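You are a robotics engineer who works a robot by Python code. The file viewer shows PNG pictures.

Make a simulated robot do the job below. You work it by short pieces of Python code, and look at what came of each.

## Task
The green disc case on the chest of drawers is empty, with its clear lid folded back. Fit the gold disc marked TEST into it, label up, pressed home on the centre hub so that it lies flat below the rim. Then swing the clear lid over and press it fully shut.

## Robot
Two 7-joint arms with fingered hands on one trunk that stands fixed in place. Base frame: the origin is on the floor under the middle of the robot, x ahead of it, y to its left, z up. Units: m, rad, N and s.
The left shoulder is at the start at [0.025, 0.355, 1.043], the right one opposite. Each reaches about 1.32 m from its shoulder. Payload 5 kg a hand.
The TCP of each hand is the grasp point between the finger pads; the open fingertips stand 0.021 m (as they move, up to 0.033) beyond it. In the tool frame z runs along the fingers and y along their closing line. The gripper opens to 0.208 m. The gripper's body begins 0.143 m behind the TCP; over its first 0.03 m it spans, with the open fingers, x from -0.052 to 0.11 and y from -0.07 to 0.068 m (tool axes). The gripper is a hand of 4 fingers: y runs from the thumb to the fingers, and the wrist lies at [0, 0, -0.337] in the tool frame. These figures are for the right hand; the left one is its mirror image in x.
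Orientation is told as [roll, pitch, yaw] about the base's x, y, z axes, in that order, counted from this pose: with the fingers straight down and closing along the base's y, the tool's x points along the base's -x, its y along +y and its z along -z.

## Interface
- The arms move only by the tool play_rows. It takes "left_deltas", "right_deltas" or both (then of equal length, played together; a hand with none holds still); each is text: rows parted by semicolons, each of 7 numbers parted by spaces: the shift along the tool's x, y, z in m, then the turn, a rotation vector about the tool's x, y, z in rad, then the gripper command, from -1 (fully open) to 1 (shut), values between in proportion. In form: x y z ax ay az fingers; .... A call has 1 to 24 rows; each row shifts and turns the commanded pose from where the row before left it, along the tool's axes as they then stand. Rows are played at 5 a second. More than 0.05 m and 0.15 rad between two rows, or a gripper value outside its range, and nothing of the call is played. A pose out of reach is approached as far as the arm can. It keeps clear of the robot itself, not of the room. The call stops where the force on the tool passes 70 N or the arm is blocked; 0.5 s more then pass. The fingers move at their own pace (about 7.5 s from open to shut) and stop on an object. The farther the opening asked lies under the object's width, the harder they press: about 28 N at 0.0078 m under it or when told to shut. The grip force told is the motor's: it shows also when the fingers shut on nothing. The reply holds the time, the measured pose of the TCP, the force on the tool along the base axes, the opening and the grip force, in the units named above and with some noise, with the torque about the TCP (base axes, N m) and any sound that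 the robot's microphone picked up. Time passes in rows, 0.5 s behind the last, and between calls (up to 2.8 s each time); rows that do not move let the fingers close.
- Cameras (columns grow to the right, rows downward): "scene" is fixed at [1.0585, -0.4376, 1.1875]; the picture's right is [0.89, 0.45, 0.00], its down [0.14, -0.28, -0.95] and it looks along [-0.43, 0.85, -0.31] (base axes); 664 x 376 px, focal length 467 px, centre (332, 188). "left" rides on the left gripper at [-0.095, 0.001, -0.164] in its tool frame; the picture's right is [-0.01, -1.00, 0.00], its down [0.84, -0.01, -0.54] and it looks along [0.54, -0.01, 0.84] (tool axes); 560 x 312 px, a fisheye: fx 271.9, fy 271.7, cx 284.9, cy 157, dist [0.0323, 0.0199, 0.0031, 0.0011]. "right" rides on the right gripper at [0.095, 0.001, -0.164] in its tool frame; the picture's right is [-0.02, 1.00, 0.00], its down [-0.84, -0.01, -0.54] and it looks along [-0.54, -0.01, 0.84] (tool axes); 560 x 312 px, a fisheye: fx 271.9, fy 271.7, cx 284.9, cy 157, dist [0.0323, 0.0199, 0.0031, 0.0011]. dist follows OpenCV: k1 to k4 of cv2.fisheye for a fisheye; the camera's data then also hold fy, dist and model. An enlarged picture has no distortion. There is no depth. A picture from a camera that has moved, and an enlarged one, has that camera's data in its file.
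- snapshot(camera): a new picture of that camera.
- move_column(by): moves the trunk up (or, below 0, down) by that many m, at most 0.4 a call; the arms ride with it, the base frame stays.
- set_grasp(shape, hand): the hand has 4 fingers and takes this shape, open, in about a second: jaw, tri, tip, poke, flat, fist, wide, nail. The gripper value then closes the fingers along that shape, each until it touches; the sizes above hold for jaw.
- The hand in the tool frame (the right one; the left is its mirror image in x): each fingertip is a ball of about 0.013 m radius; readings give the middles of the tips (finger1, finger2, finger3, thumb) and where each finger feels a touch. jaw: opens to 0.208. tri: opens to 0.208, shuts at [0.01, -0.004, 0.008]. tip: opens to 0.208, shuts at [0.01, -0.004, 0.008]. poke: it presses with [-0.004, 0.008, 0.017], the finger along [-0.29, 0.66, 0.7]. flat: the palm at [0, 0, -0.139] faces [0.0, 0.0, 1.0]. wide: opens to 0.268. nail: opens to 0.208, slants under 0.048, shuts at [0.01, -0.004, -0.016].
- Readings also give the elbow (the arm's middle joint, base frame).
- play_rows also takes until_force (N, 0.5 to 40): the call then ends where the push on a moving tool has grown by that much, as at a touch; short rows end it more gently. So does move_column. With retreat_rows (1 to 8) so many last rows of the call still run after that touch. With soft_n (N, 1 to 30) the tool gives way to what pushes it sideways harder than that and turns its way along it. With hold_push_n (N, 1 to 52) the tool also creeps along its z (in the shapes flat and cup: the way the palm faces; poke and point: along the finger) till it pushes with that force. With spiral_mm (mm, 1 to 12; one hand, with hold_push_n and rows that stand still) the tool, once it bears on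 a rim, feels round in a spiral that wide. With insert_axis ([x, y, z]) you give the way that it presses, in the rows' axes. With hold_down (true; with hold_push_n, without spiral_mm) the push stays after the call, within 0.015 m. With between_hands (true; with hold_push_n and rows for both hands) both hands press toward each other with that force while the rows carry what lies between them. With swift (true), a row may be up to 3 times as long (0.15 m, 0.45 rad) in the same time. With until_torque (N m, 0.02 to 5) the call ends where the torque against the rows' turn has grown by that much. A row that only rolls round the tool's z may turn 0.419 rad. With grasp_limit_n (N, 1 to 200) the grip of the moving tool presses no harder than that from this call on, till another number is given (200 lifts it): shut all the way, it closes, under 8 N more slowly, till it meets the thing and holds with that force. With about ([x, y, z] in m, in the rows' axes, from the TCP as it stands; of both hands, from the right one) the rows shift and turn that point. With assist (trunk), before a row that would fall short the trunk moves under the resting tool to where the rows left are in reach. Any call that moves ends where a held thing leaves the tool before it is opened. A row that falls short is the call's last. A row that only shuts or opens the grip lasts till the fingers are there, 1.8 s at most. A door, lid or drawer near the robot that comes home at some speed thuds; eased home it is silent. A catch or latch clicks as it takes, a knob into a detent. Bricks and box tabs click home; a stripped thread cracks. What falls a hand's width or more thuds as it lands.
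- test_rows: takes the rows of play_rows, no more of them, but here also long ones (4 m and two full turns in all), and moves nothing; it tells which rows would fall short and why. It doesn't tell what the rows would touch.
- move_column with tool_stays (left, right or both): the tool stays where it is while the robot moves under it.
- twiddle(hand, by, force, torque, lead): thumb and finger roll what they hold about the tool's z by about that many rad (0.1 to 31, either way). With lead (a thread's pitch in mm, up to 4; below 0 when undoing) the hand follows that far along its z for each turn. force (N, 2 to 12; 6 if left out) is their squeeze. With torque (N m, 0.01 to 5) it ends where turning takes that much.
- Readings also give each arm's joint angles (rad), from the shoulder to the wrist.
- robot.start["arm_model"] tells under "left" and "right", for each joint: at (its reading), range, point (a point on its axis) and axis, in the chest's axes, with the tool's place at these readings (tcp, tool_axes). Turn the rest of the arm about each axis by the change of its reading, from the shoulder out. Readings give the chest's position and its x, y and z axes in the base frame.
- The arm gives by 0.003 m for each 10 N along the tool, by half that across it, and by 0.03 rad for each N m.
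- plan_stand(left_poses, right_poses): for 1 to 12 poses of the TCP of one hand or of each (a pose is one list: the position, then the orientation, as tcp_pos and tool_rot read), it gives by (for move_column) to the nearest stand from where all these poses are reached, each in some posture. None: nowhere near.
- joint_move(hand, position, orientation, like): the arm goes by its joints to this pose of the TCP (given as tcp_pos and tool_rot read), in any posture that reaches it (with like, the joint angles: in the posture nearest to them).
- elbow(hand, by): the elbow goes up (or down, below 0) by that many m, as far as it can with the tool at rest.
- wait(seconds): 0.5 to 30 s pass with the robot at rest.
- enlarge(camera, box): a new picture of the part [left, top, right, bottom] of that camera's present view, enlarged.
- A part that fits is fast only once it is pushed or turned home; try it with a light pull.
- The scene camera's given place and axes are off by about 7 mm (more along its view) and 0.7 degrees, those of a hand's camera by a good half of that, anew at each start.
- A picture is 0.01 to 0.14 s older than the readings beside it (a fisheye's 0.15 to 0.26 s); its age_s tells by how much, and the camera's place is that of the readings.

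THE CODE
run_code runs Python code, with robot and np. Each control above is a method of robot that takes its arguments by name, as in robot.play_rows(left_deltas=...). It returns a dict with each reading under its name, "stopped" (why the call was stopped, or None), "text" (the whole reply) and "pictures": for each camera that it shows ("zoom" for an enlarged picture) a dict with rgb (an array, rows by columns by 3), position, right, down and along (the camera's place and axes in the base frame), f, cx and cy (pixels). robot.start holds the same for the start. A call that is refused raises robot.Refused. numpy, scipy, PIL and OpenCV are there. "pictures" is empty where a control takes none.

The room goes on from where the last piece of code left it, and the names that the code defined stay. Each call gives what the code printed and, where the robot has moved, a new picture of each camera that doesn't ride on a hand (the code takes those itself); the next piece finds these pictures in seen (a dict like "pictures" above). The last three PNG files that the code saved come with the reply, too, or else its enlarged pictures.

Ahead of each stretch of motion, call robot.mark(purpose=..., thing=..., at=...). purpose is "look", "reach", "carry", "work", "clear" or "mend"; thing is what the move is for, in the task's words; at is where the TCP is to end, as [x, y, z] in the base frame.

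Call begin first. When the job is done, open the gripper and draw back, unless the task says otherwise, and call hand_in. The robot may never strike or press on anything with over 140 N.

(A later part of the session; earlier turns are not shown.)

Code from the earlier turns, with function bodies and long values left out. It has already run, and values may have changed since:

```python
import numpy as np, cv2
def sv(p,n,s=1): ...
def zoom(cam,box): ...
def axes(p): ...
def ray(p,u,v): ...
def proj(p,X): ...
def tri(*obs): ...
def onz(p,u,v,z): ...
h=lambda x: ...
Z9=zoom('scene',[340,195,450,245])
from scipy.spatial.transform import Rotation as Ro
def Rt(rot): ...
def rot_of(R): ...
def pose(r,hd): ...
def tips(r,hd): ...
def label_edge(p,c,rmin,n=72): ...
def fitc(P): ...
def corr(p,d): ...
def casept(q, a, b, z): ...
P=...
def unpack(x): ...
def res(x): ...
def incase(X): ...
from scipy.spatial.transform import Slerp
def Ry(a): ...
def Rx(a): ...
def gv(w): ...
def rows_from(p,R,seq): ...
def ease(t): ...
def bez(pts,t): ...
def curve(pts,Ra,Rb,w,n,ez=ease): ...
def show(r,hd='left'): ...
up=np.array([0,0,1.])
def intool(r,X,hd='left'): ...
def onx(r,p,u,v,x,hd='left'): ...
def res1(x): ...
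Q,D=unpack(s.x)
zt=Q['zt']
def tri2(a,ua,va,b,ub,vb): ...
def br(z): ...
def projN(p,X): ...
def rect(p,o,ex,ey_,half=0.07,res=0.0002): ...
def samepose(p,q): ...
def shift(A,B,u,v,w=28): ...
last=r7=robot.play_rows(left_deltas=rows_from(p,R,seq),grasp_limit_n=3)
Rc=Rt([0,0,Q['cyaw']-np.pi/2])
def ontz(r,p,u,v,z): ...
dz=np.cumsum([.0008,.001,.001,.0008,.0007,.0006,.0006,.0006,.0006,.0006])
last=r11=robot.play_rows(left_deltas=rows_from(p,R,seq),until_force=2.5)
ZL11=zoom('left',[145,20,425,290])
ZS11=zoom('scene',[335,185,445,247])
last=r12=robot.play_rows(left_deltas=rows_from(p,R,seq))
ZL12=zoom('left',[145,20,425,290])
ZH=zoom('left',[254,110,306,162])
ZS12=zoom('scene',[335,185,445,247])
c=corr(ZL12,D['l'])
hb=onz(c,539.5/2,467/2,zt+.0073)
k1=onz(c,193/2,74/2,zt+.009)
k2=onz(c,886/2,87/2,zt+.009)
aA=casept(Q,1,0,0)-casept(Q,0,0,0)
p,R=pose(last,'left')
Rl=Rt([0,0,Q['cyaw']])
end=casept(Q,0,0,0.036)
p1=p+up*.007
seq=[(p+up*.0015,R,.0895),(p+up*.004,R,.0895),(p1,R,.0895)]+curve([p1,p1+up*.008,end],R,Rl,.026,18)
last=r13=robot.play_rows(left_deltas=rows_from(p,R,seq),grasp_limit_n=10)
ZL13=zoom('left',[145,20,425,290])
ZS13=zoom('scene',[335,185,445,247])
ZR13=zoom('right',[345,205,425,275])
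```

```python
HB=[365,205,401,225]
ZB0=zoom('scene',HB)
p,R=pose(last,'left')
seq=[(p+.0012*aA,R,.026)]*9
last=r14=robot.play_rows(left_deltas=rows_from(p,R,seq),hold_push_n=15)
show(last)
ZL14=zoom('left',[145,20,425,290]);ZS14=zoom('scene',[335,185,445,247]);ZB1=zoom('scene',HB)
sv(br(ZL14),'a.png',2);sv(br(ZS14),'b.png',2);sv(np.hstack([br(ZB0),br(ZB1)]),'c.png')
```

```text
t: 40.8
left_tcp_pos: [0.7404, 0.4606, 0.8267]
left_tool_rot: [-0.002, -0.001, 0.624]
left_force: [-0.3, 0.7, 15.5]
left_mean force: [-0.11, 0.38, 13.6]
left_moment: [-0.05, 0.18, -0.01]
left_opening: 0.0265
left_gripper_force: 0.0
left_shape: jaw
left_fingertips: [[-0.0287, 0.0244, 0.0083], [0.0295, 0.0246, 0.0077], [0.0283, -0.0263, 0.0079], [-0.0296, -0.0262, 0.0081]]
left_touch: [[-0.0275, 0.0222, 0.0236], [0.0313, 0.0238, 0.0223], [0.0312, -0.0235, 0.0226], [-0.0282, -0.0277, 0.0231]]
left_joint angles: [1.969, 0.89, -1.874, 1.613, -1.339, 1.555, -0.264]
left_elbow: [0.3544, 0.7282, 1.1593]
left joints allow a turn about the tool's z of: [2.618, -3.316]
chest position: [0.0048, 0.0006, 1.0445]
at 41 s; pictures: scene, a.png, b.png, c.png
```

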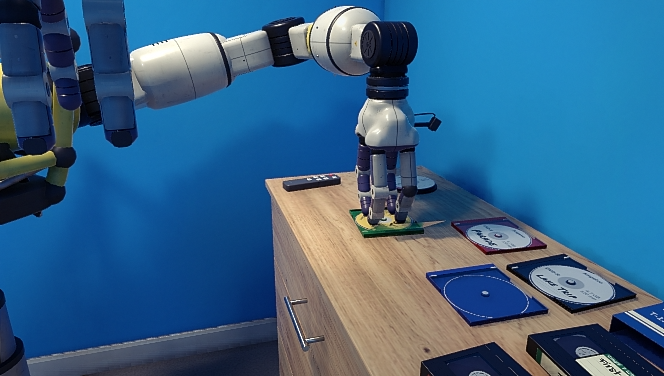

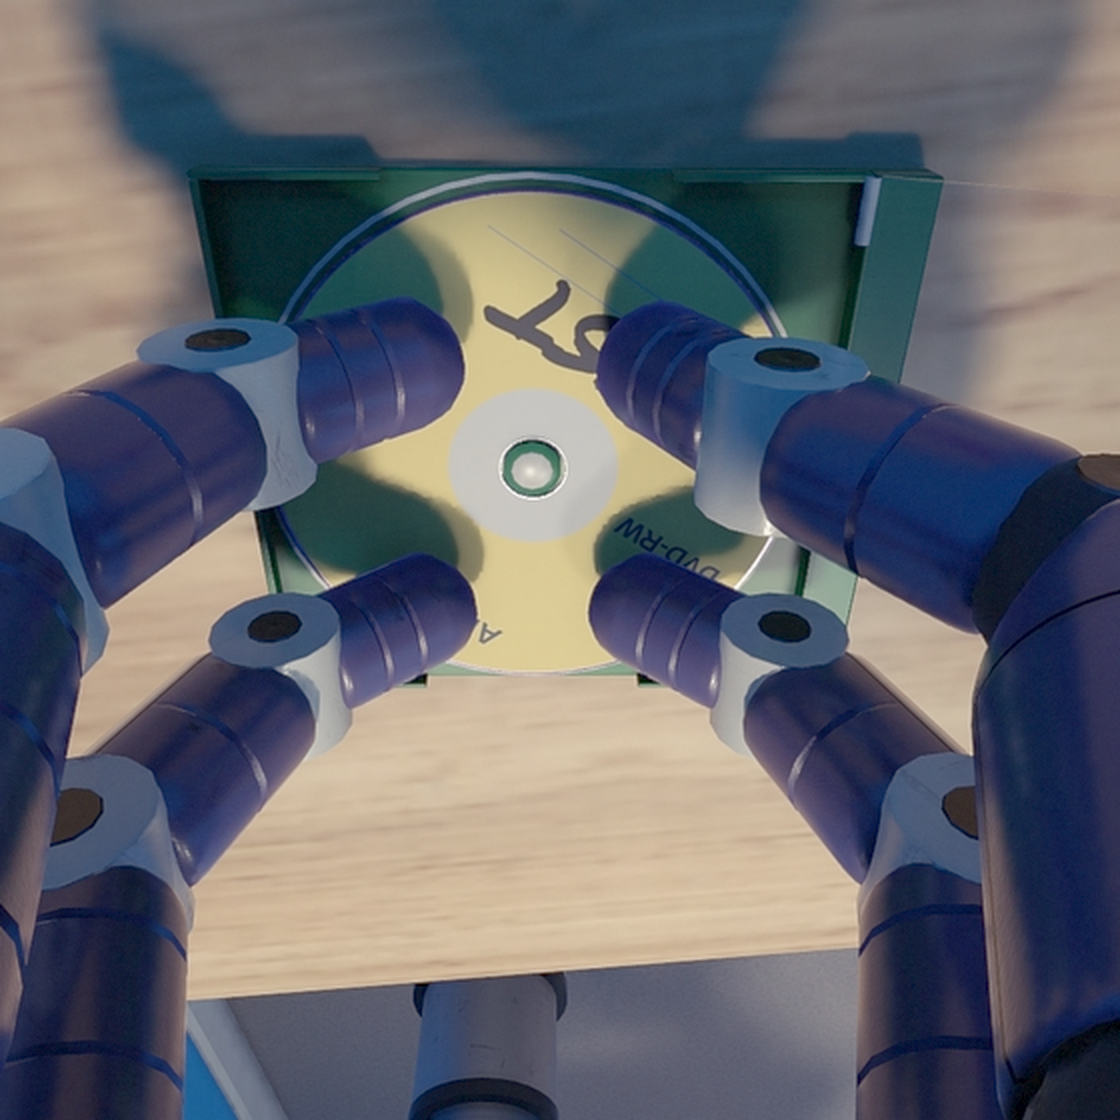

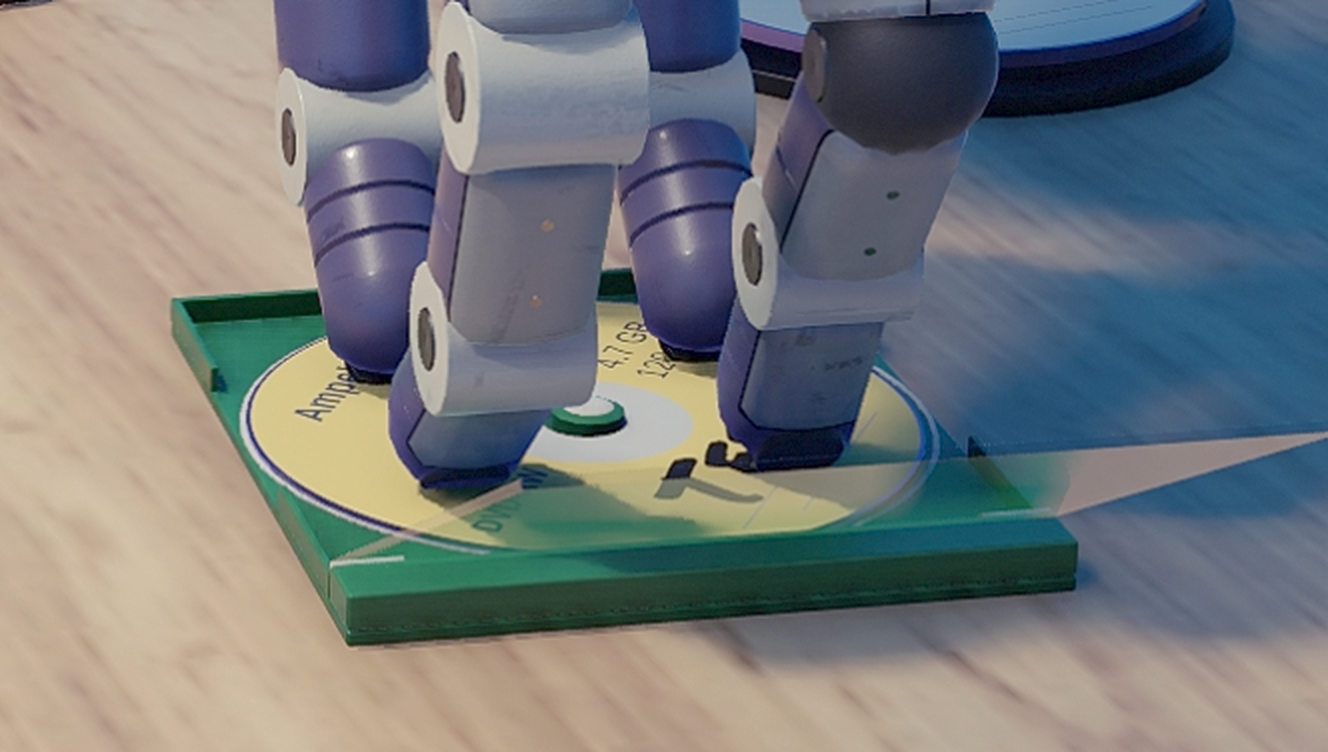

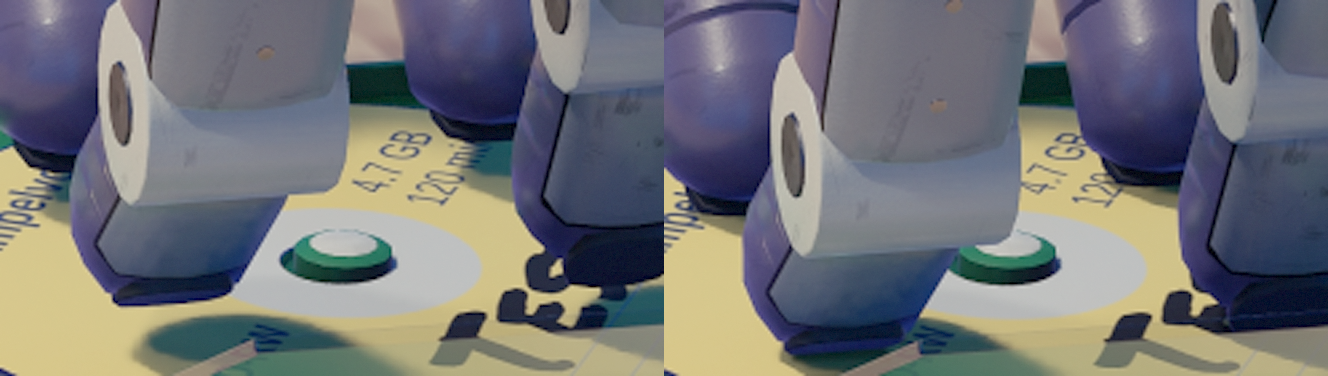

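```python
for r in (r7,r11,r12,r13,r14): print([k for k in r if not k.startswith(('left_','right_'))], r['stopped'])
print(r14['text'][-500:])
sc=corr(Z9,D['s'])
# floor height from the white ring seen by two cameras in the empty case
ringS=[(165,372),(862,385),(490,255),(300,272),(700,276),(240,462),(830,450)]
ringL=[(293,565),(729,630),(478,369),(545,826)]
for z in (.002,.0025,.003,.0035):
    print(z,fitc(np.array([onz(sc,u/2,v/2,zt+z) for u,v in ringS])))
print('hub cap',onz(sc,256,179.5,zt+.0073))
c=corr(ZL14,D['l']); s14=corr(ZS14,D['s'])
print('cap',tri((corr(ZL13,D['l']),532/2,454/2),(corr(ZS13,D['s']),589/2,406/2)),'disc',tri((corr(ZL13,D['l']),533/2,451.5/2),(corr(ZS13,D['s']),583/2,420.5/2)))
ZC=zoom('scene',[530,262,610,307]);ZD=zoom('scene',HB)
sv(br(ZC),'a.png',2); sv(br(zoom('left',[252,110,304,162])),'b.png',1.5)
sv(np.hstack([br(Z9)[140:220,190:320],br(ZS13)[163:243,228:358]]),'c.png',5)
```

```text
['stopped', 'text', 't', "left joints allow a turn about the tool's z of", 'trunk travel left (down, up)', 'chest position', 'chest axes', 'pictures'] None
['stopped', 'text', 't', "left joints allow a turn about the tool's z of", 'trunk travel left (down, up)', 'chest position', 'chest axes', 'stopped in row 10 (left hand)', 'pictures'] stopped in row 10 (left hand): the force on the tool changed by as much as was asked; the commanded pose now lies on the row's line, as far along as the tool got
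['stopped', 'text', 't', "left joints allow a turn about the tool's z of", 'trunk travel left (down, up)', 'chest position', 'chest axes', 'pictures'] None
['stopped', 'text', 't', "left joints allow a turn about the tool's z of", 'trunk travel left (down, up)', 'chest position', 'chest axes', 'pictures'] None
['stopped', 'text', 't', "left joints allow a turn about the tool's z of", 'trunk travel left (down, up)', 'chest position', 'chest axes', 'pictures'] None
ipper_force: 0.1
right_shape: jaw
right_fingertips: [[0.0294, 0.1166, 0.0091], [-0.029, 0.116, 0.0088], [-0.029, -0.1159, 0.0089], [0.0291, -0.1166, 0.008]]
right_joint angles: [2.194, 0.387, -1.576, 1.489, 2.121, -1.826, -1.248]
right_elbow: [0.4247, -0.514, 1.3221]
left joints allow a turn about the tool's z of: [2.618, -3.316]
trunk travel left (down, up): [-0.421, 0.2]
chest position: [0.0048, 0.0006, 1.0445]
chest axes: [[0.9998, 0.0, -0.0188], [0.0, 1.0, 0.0004], [0.0188, -0.0004, 0.9998]]
0.002 (array([0.7367, 0.4616, 0.0621]), np.float64(0.0006112839067674153))
0.0025 (array([0.7371, 0.4605, 0.0621]), np.float64(0.000610448918937731))
0.003 (array([0.7375, 0.4593, 0.062 ]), np.float64(0.0006095343950860491))
0.0035 (array([0.7379, 0.4582, 0.0619]), np.float64(0.0006086537709539125))
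hub cap [0.7384 0.4575 0.8073]
cap (array([0.74  , 0.4592, 0.8076]), [0.001, 0.001]) disc (array([0.7394, 0.4586, 0.8049]), [0.0008, 0.0008])
at 41 s; pictures: a.png, b.png, c.png
```

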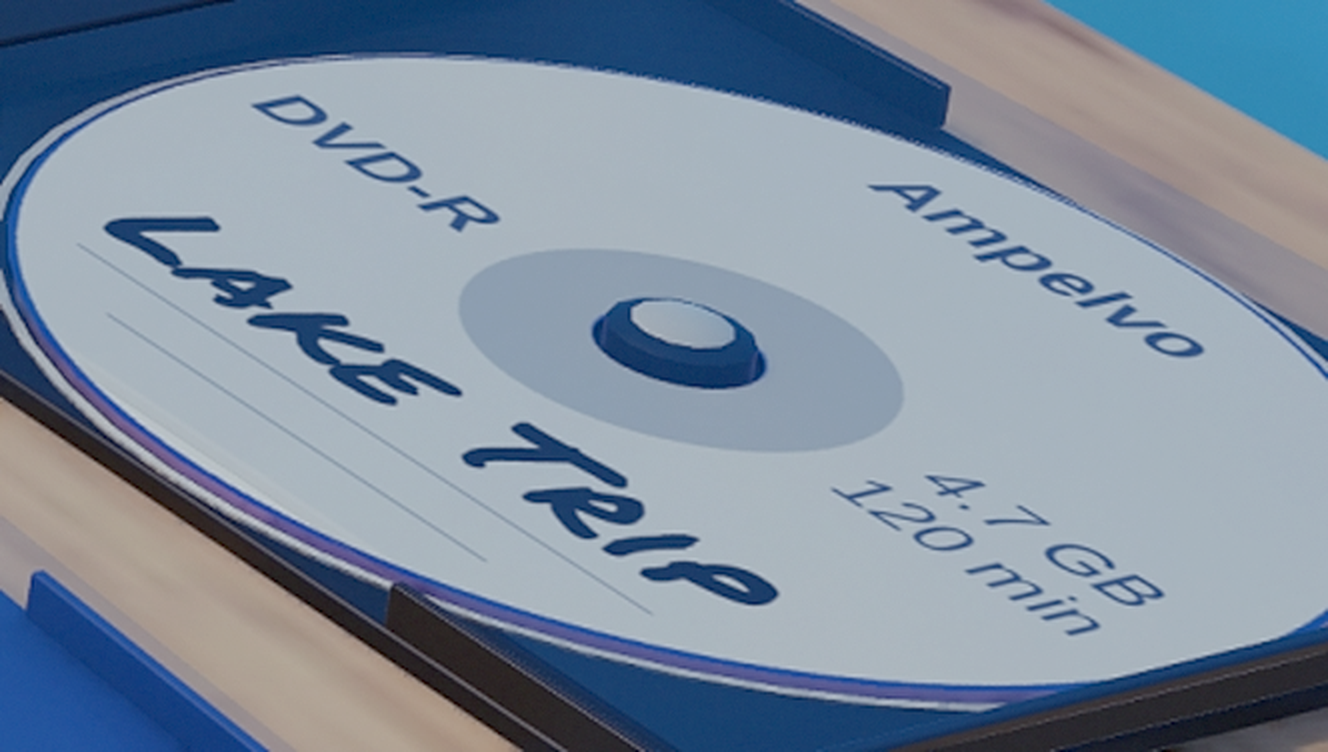

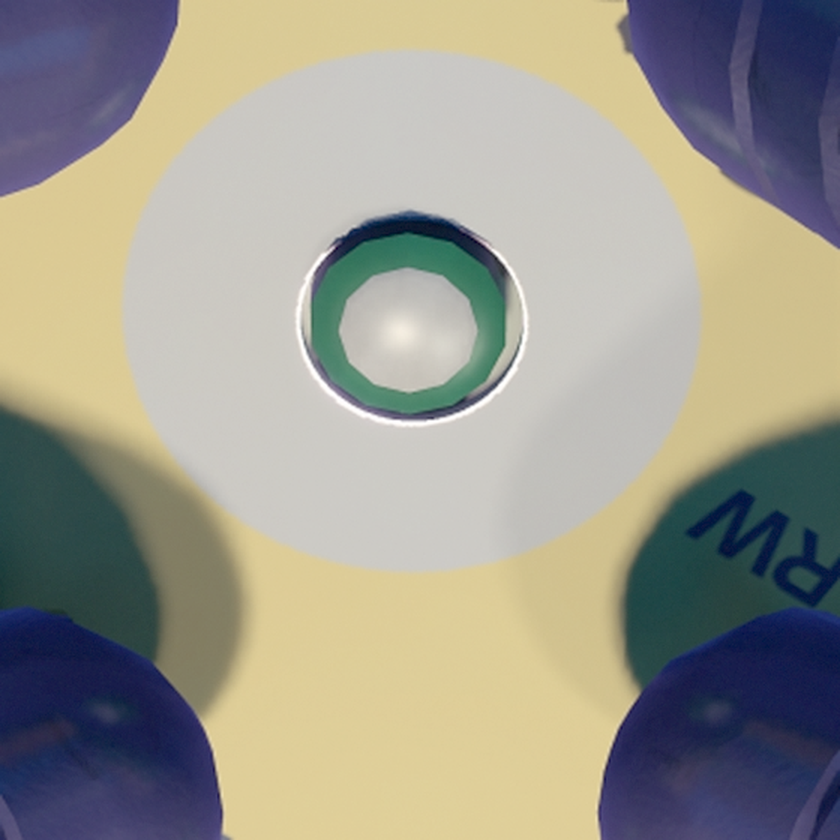

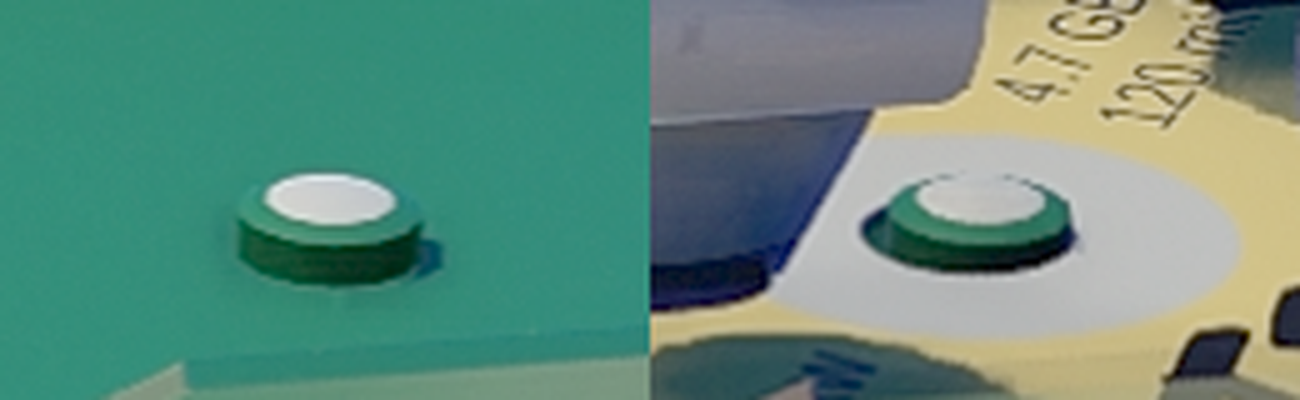

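```python
p,R=pose(last,'left')
last=r15=robot.play_rows(left_deltas=rows_from(p,R,[(p,R,.026)]*4),hold_push_n=24)
show(last)
ZB2=zoom('scene',HB); sv(np.hstack([br(ZB1),br(ZB2)]),'c.png')
c=corr(ZL13,D['l']); hb=onz(c,532/2,454/2,zt+.0073); k1=onz(c,199/2,160/2,zt+.009);k2=onz(c,932/2,167/2,zt+.009)
c=corr(ZL14,D['l']); hb2=onz(c,531/2,471/2,zt+.0073)
print(hb,hb2,np.arctan2(*(k1-k2)[1::-1])-np.pi/2)
Q['cx'],Q['cy']=((hb+hb2)/2)[:2]; Q['cyaw']=float(np.arctan2(*(k1-k2)[1::-1])-np.pi/2)
aA=casept(Q,1,0,0)-casept(Q,0,0,0); bB=casept(Q,0,1,0)-casept(Q,0,0,0); Rl=Rt([0,0,Q['cyaw']])
print('lid corners in picture',proj(corr(ZS14,D['s']),P['ll'](Q))*2,proj(corr(ZS14,D['s']),P['lr'](Q))*2)
HG=casept(Q,0,-Q['hx'],0.0092); MB=np.array([0,0,.0082])
def ud(al): al=np.radians(al); return np.cos(al)*bB+np.sin(al)*up
def Rb(be): return Ro.from_rotvec(aA*np.radians(be-90)).as_matrix()@Rl
def atM(M,be): return (M-Rb(be)@MB,Rb(be),.026)
A0=180-np.degrees(Q['lang'])
def stp(s_,t_): return HG+ud(A0)*(Q['ll']+s_)+ud(A0-90)*t_
def beta(al): return np.interp(al,[12,A0],[62,111])
def arc(al,r=.108): return atM(HG+r*ud(al),beta(al))
p,R=pose(last,'left')
t=robot.test_rows(left_deltas=rows_from(p,R,[atM(stp(0,.05),108),arc(A0)]+[arc(a) for a in(130,110,90,70,50,30,12)]+[atM(casept(Q,0,.065,.03),62)])); print(t['text'])
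```

```text
t: 41.7
left_tcp_pos: [0.7407, 0.4603, 0.8269]
left_tool_rot: [-0.003, -0.001, 0.62]
left_force: [0.2, 0.9, 25.1]
left_mean force: [-0.61, 1.53, 21.76]
left_moment: [-0.03, 0.19, -0.01]
left_opening: 0.0251
left_gripper_force: 0.0
left_shape: jaw
left_fingertips: [[-0.0287, 0.0244, 0.0083], [0.0295, 0.0246, 0.0077], [0.0283, -0.0263, 0.0079], [-0.0296, -0.0252, 0.0088]]
left_touch: [[-0.0277, 0.0224, 0.0236], [0.0308, 0.0226, 0.0226], [0.0303, -0.0235, 0.0225], [-0.0254, -0.0274, 0.0232]]
left_joint angles: [1.967, 0.89, -1.873, 1.611, -1.339, 1.557, -0.265]
left_elbow: [0.3544, 0.7282, 1.1593]
left joints allow a turn about the tool's z of: [2.618, -3.316]
chest position: [0.0044, 0.0004, 1.0446]
[0.7388 0.4588 0.8073] [0.7401 0.4591 0.8073] 0.6205931104889153
lid corners in picture [507.5197 476.5547] [1335.4457  415.9904]
every row is in reach
left fingertips at the last pose, as now bent (base frame): [[0.712, 0.546, 0.807], [0.665, 0.512, 0.807], [0.691, 0.475, 0.831], [0.739, 0.51, 0.83]]
at 42 s; pictures: scene, c.png
```

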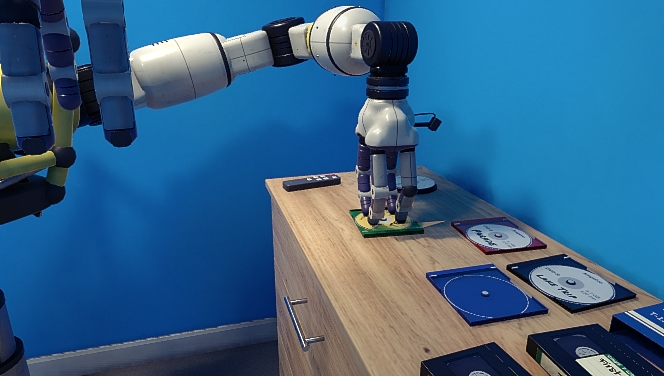

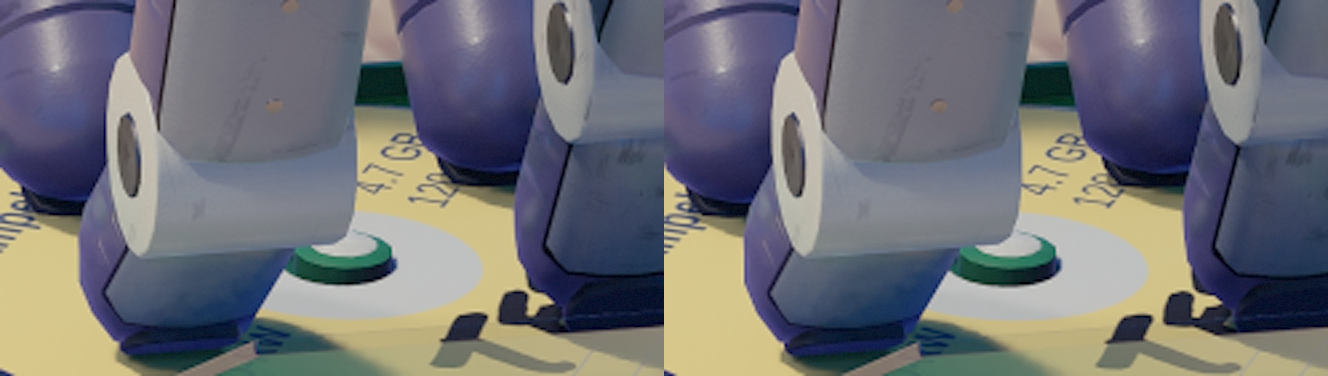

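```python
import re,ast
def cmd_off():
    t=robot.test_rows(left_deltas='0 0 0 0 0 0 %.4f'%gv(.026))['text']
    T=np.array(ast.literal_eval(re.search(r'\[\[.*\]\]',t).group(0)))
    return (T-tips(last,'left')).mean(0)
off=cmd_off(); print(off)
p,R=pose(last,'left')
pe,Re,_=atM(stp(0.004,0.036),111)
robot.mark(purpose='reach',thing='clear lid',at=[float(v) for v in arc(A0)[0]])
pm=atM(stp(-0.01,0.075),111)[0]
seq=curve([p+off,p+up*.05-bB*.005,pm,pe],R,Re,.026,18)
def lidclear(X,R_):
    m=1
    for y,z,r in((.0255,.0082,.013),(.022,.023,.002),(.053,-.015,.015),(.074,-.066,.017)):
        for sg in(1,-1):
            v=X+R_@[0,sg*y,z]-HG; s_=v@ud(A0); t_=v@ud(A0-90)
            m=min(m,np.hypot(s_-np.clip(s_,0,Q['ll']),t_)-r)
    return round(float(m),3)
cl=[lidclear(a,b) for a,b,_ in seq]; print(cl); assert min(cl[2:])>.008
last=r16=robot.play_rows(left_deltas=rows_from(p+off,R,seq))
show(last); print(pe)
ZL16=zoom('left',[60,20,400,290]);ZS16=zoom('scene',[335,175,465,249]);ZR16=zoom('right',[325,205,425,295])
sv(br(ZL16),'a.png',2);sv(br(ZS16),'b.png',2);sv(br(ZR16),'c.png',2)
```

```text
[-0.0007 -0.0001 -0.011 ]
[0.011, 0.014, 0.019, 0.024, 0.027, 0.031, 0.035, 0.037, 0.036, 0.033, 0.03, 0.028, 0.023, 0.019, 0.016, 0.013, 0.01, 0.01]
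t: 45.8
left_tcp_pos: [0.8379, 0.3227, 0.9137]
left_tool_rot: [0.363, -0.002, 0.628]
left_force: [0.6, -0.2, 0.7]
left_moment: [0.04, 0.02, 0.01]
left_opening: 0.0271
left_gripper_force: 0.1
left_shape: jaw
left_fingertips: [[-0.0291, 0.0261, 0.0079], [0.0287, 0.026, 0.0088], [0.0283, -0.0263, 0.0079], [-0.0305, -0.026, 0.0083]]
left_joint angles: [1.974, 0.258, -1.991, 0.916, -1.225, 1.897, -0.389]
left_elbow: [0.495, 0.4552, 1.2152]
left joints allow a turn about the tool's z of: [2.618, -3.491]
chest position: [0.0057, 0.0004, 1.0426]
[0.8371 0.3224 0.9137]
at 46 s; pictures: scene, a.png, b.png, c.png
```

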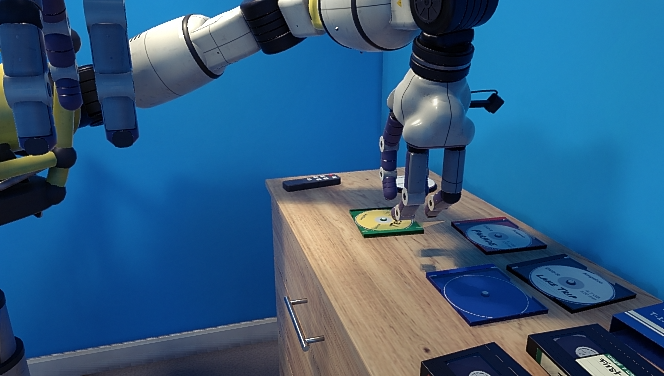

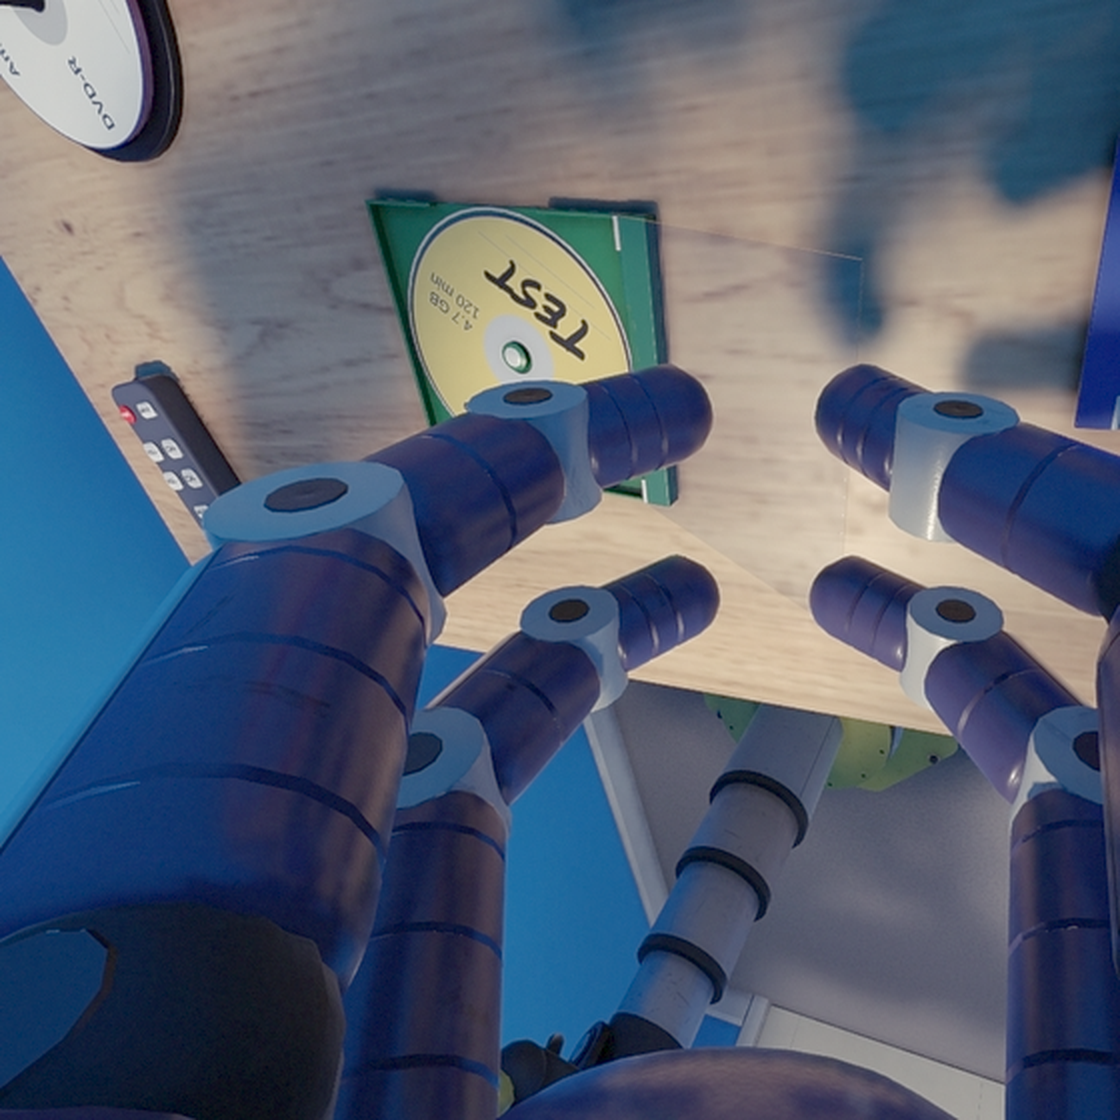

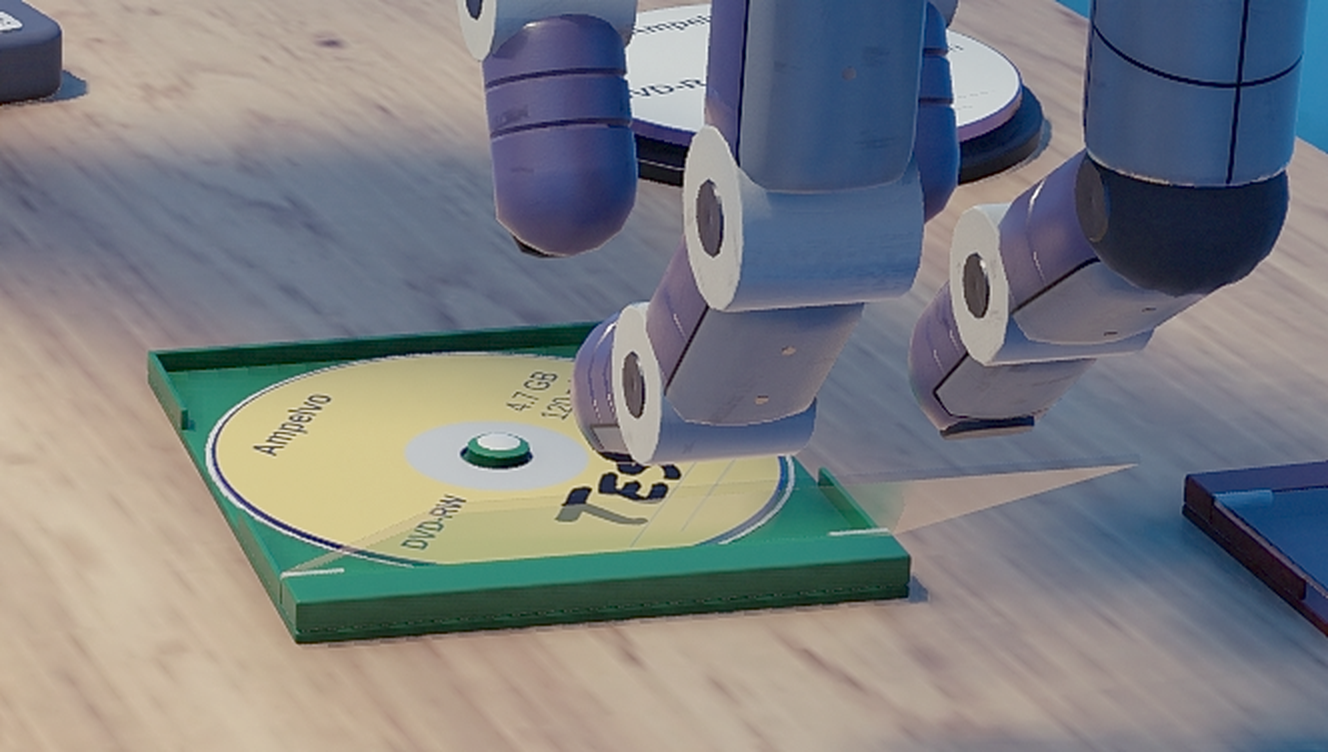

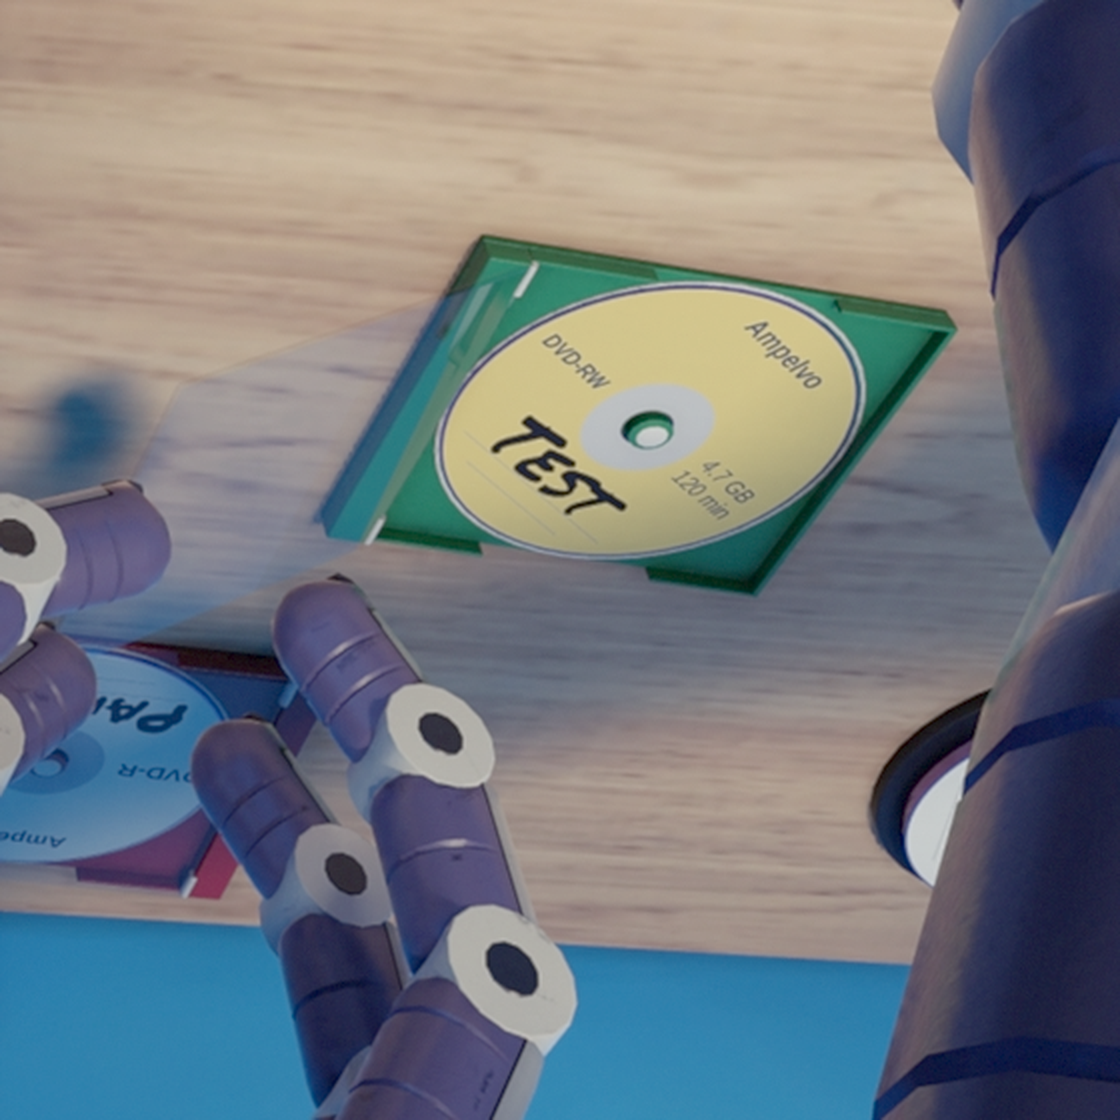

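```python
X1,e1_=tri((corr(ZL16,D['l']),864/2,259/2),(corr(ZS16,D['s']),1139/2,460/2)); X2,e2_=tri((corr(ZR16,D['r']),184/2,383/2),(corr(ZS16,D['s']),443/2,508/2))
print(incase(X1),e1_,incase(X2),e2_,incase(P['lr'](Q)))
assert np.linalg.norm((incase(X1)-incase(P['lr'](Q)))[1:])<0.004
Q['cyaw']=0.627
aA=casept(Q,1,0,0)-casept(Q,0,0,0); bB=casept(Q,0,1,0)-casept(Q,0,0,0); Rl=Rt([0,0,Q['cyaw']]); HG=casept(Q,0,-Q['hx'],0.0092)
p,R=pose(last,'left')
seq=curve([p,atM(stp(.012,.008),111)[0],atM(stp(-.002,-.001),111)[0],arc(A0)[0]],R,Rb(111),.026,9)
print([lidclear(a,b) for a,b,_ in seq])
last=r17=robot.play_rows(left_deltas=rows_from(p,R,seq)); print(r17['stopped'],r17['left_force'],r17.get('left_touch'))
if r17['stopped'] is None and np.linalg.norm(r17['left_force'])<3:
    robot.mark(purpose='work',thing='clear lid',at=[float(v) for v in arc(14)[0]])
    seq2=[arc(A0+(112-A0)*ease(i/11)) for i in range(1,12)]
    last=r18=robot.play_rows(left_deltas=rows_from(*seq[-1][:2],seq2)); show(last); print(seq2[-1][0])
ZL18=zoom('left',[120,20,440,290]);ZS18=zoom('scene',[315,150,485,246]);ZR18=zoom('right',[325,205,425,295])
sv(br(ZL18),'a.png',2);sv(br(ZS18),'b.png',2);sv(br(ZR18),'c.png',2)
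```

```text
[ 0.0631 -0.1817  0.0716] [0.0, 0.0] [-0.0599 -0.178   0.0705] [0.0002, 0.0002] [ 0.0622 -0.1788  0.0724]
[0.008, 0.007, 0.01, 0.009, 0.008, 0.007, 0.005, 0.005, 0.005]
None [-1.3, 0.6, -0.7] None
t: 50.5
left_tcp_pos: [0.8027, 0.3725, 0.9177]
left_tool_rot: [0.129, -0.002, 0.623]
left_force: [-0.1, 0.5, -0.2]
left_moment: [0.01, 0.04, -0.03]
left_opening: 0.0271
left_gripper_force: 0.0
left_shape: jaw
left_fingertips: [[-0.0291, 0.0261, 0.0079], [0.0287, 0.026, 0.0088], [0.0283, -0.0263, 0.0079], [-0.0305, -0.026, 0.0083]]
left_joint angles: [2.046, 0.562, -1.925, 1.288, -1.216, 1.71, -0.293]
left_elbow: [0.4334, 0.5947, 1.2277]
left joints allow a turn about the tool's z of: [2.618, -3.491]
chest position: [0.0047, 0.0003, 1.0435]
[0.8015 0.3733 0.9174]
at 50 s; pictures: scene, a.png, b.png, c.png
```

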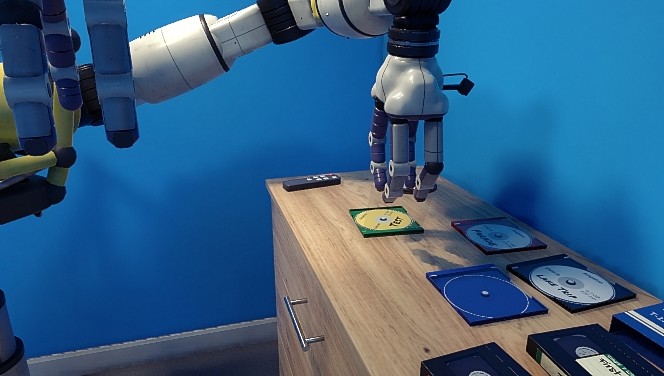

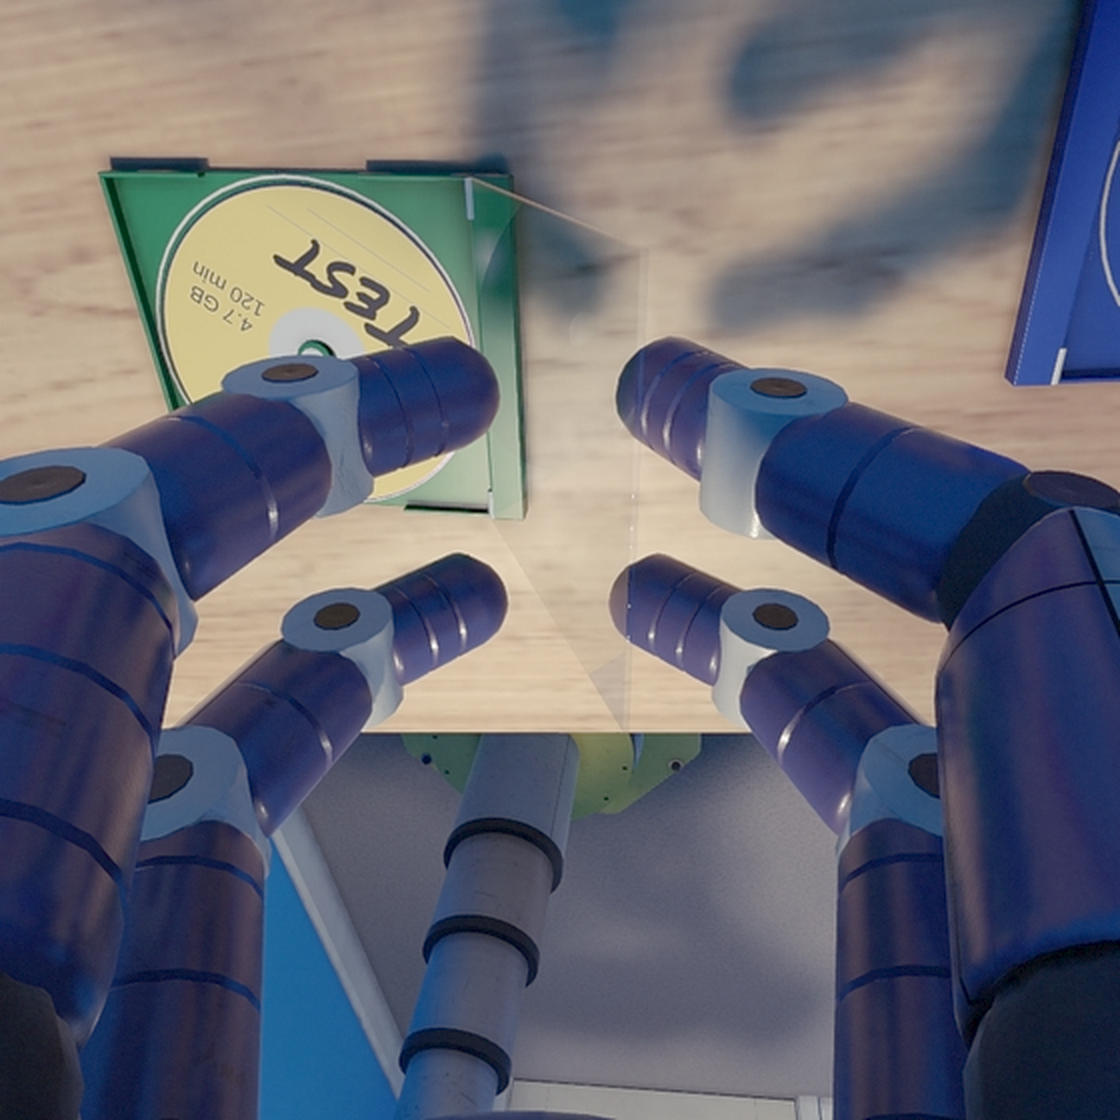

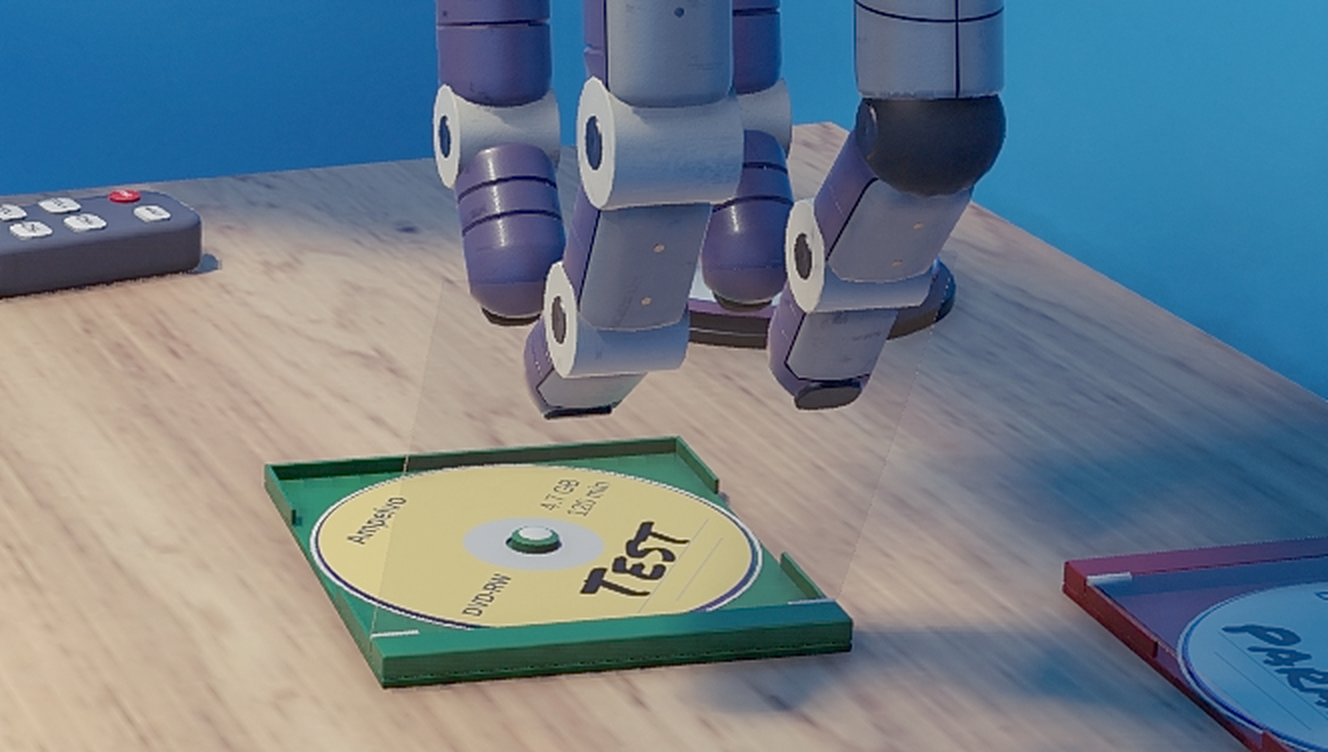

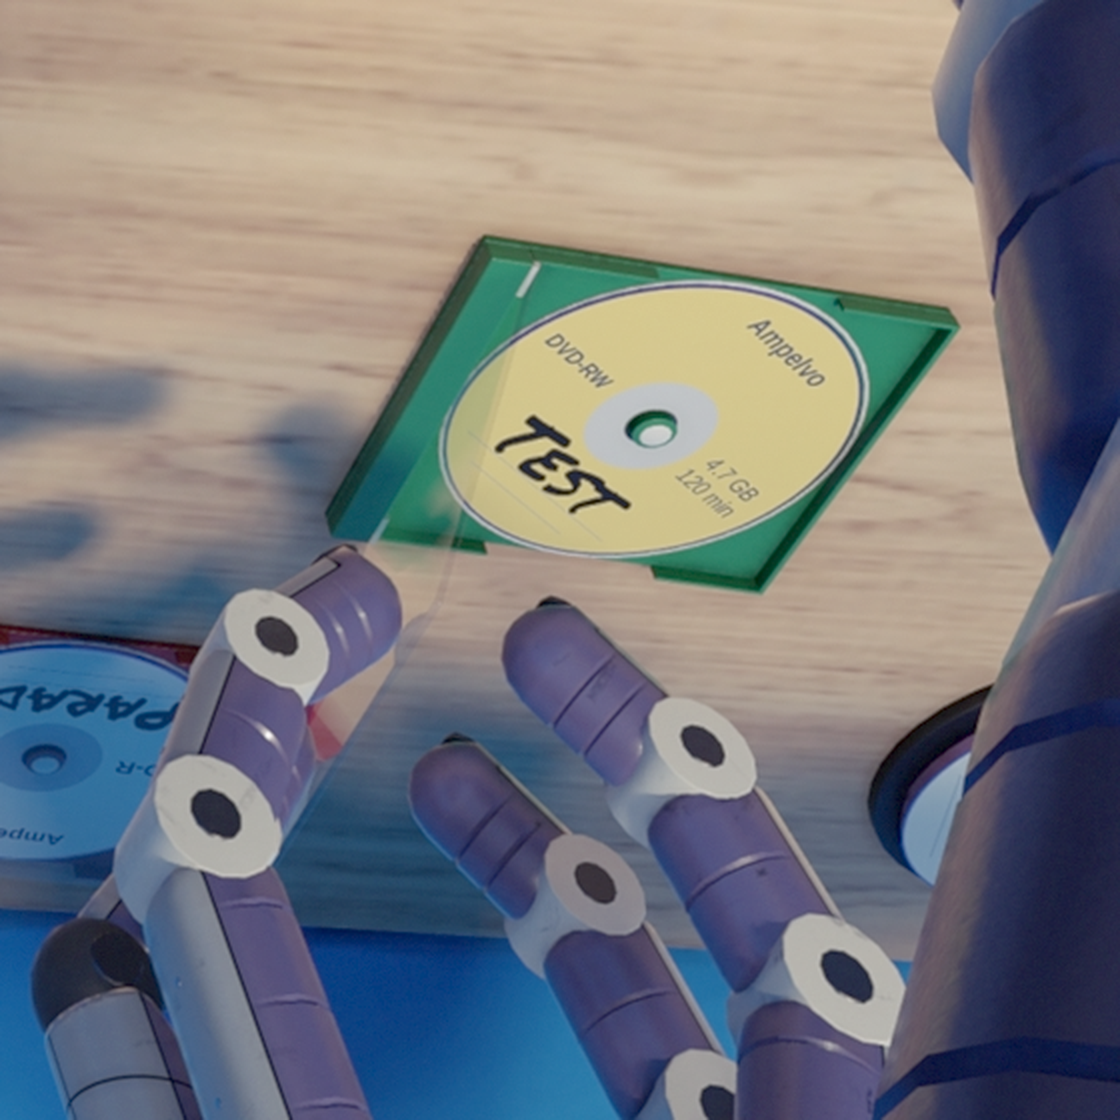

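```python
from scipy.interpolate import PchipInterpolator
pts=[(HG+.108*ud(a),beta(a)) for a in np.linspace(112,24,12)]
for b_,z_ in((.0655,.033),(.0735,.0255),(.080,.020),(.0855,.019)):
    pts.append((casept(Q,0,b_,z_)-Rb(65)@[0,.026,0],65))
Ms=np.array([m for m,_ in pts]);Bs=np.array([b for _,b in pts]); sL=np.r_[0,np.cumsum(np.linalg.norm(np.diff(Ms,axis=0),axis=1))]
fM=PchipInterpolator(sL,Ms);fB=PchipInterpolator(sL,Bs)
v=np.interp(np.arange(24),[0,3,11,18,23],[4,13,13,5,2.5]); ss=np.cumsum(v)/v.sum()*sL[-1]
seq3=[atM(fM(x),float(fB(x))) for x in ss]
rows=rows_from(*seq2[-1][:2],seq3); t=robot.test_rows(left_deltas=rows); print(t['text'])
assert 'every row is in reach' in t['text']
robot.mark(purpose='work',thing='clear lid',at=[float(v) for v in seq3[-1][0]])
last=r19=robot.play_rows(left_deltas=rows); show(last); print(seq3[-1][0])
ZL19=zoom('left',[180,20,480,290]);ZS19=zoom('scene',[335,185,445,247]);ZR19=zoom('right',[345,205,425,275])
sv(br(ZL19),'a.png',2);sv(br(ZS19),'b.png',2);sv(br(ZR19),'c.png',2)
```

```text
every row is in reach
left fingertips at the last pose, as now bent (base frame): [[0.713, 0.545, 0.82], [0.666, 0.511, 0.819], [0.694, 0.473, 0.842], [0.742, 0.507, 0.842]]
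t: 55.5
left_tcp_pos: [0.7019, 0.512, 0.838]
left_tool_rot: [-0.436, 0.001, 0.621]
left_force: [-0.8, 0.0, 0.9]
left_moment: [-0.02, -0.03, -0.01]
left_opening: 0.0271
left_gripper_force: 0.1
left_shape: jaw
left_fingertips: [[-0.0291, 0.0261, 0.0079], [0.0287, 0.026, 0.0088], [0.0283, -0.0263, 0.0079], [-0.0305, -0.026, 0.0083]]
left_joint angles: [1.974, 1.278, -1.831, 1.819, -1.257, 1.253, -0.438]
left_elbow: [0.1998, 0.8341, 1.102]
left joints allow a turn about the tool's z of: [2.443, -3.491]
chest position: [0.0045, 0.0003, 1.0432]
[0.7011 0.5119 0.8374]
at 56 s; pictures: scene, a.png, b.png, c.png
```

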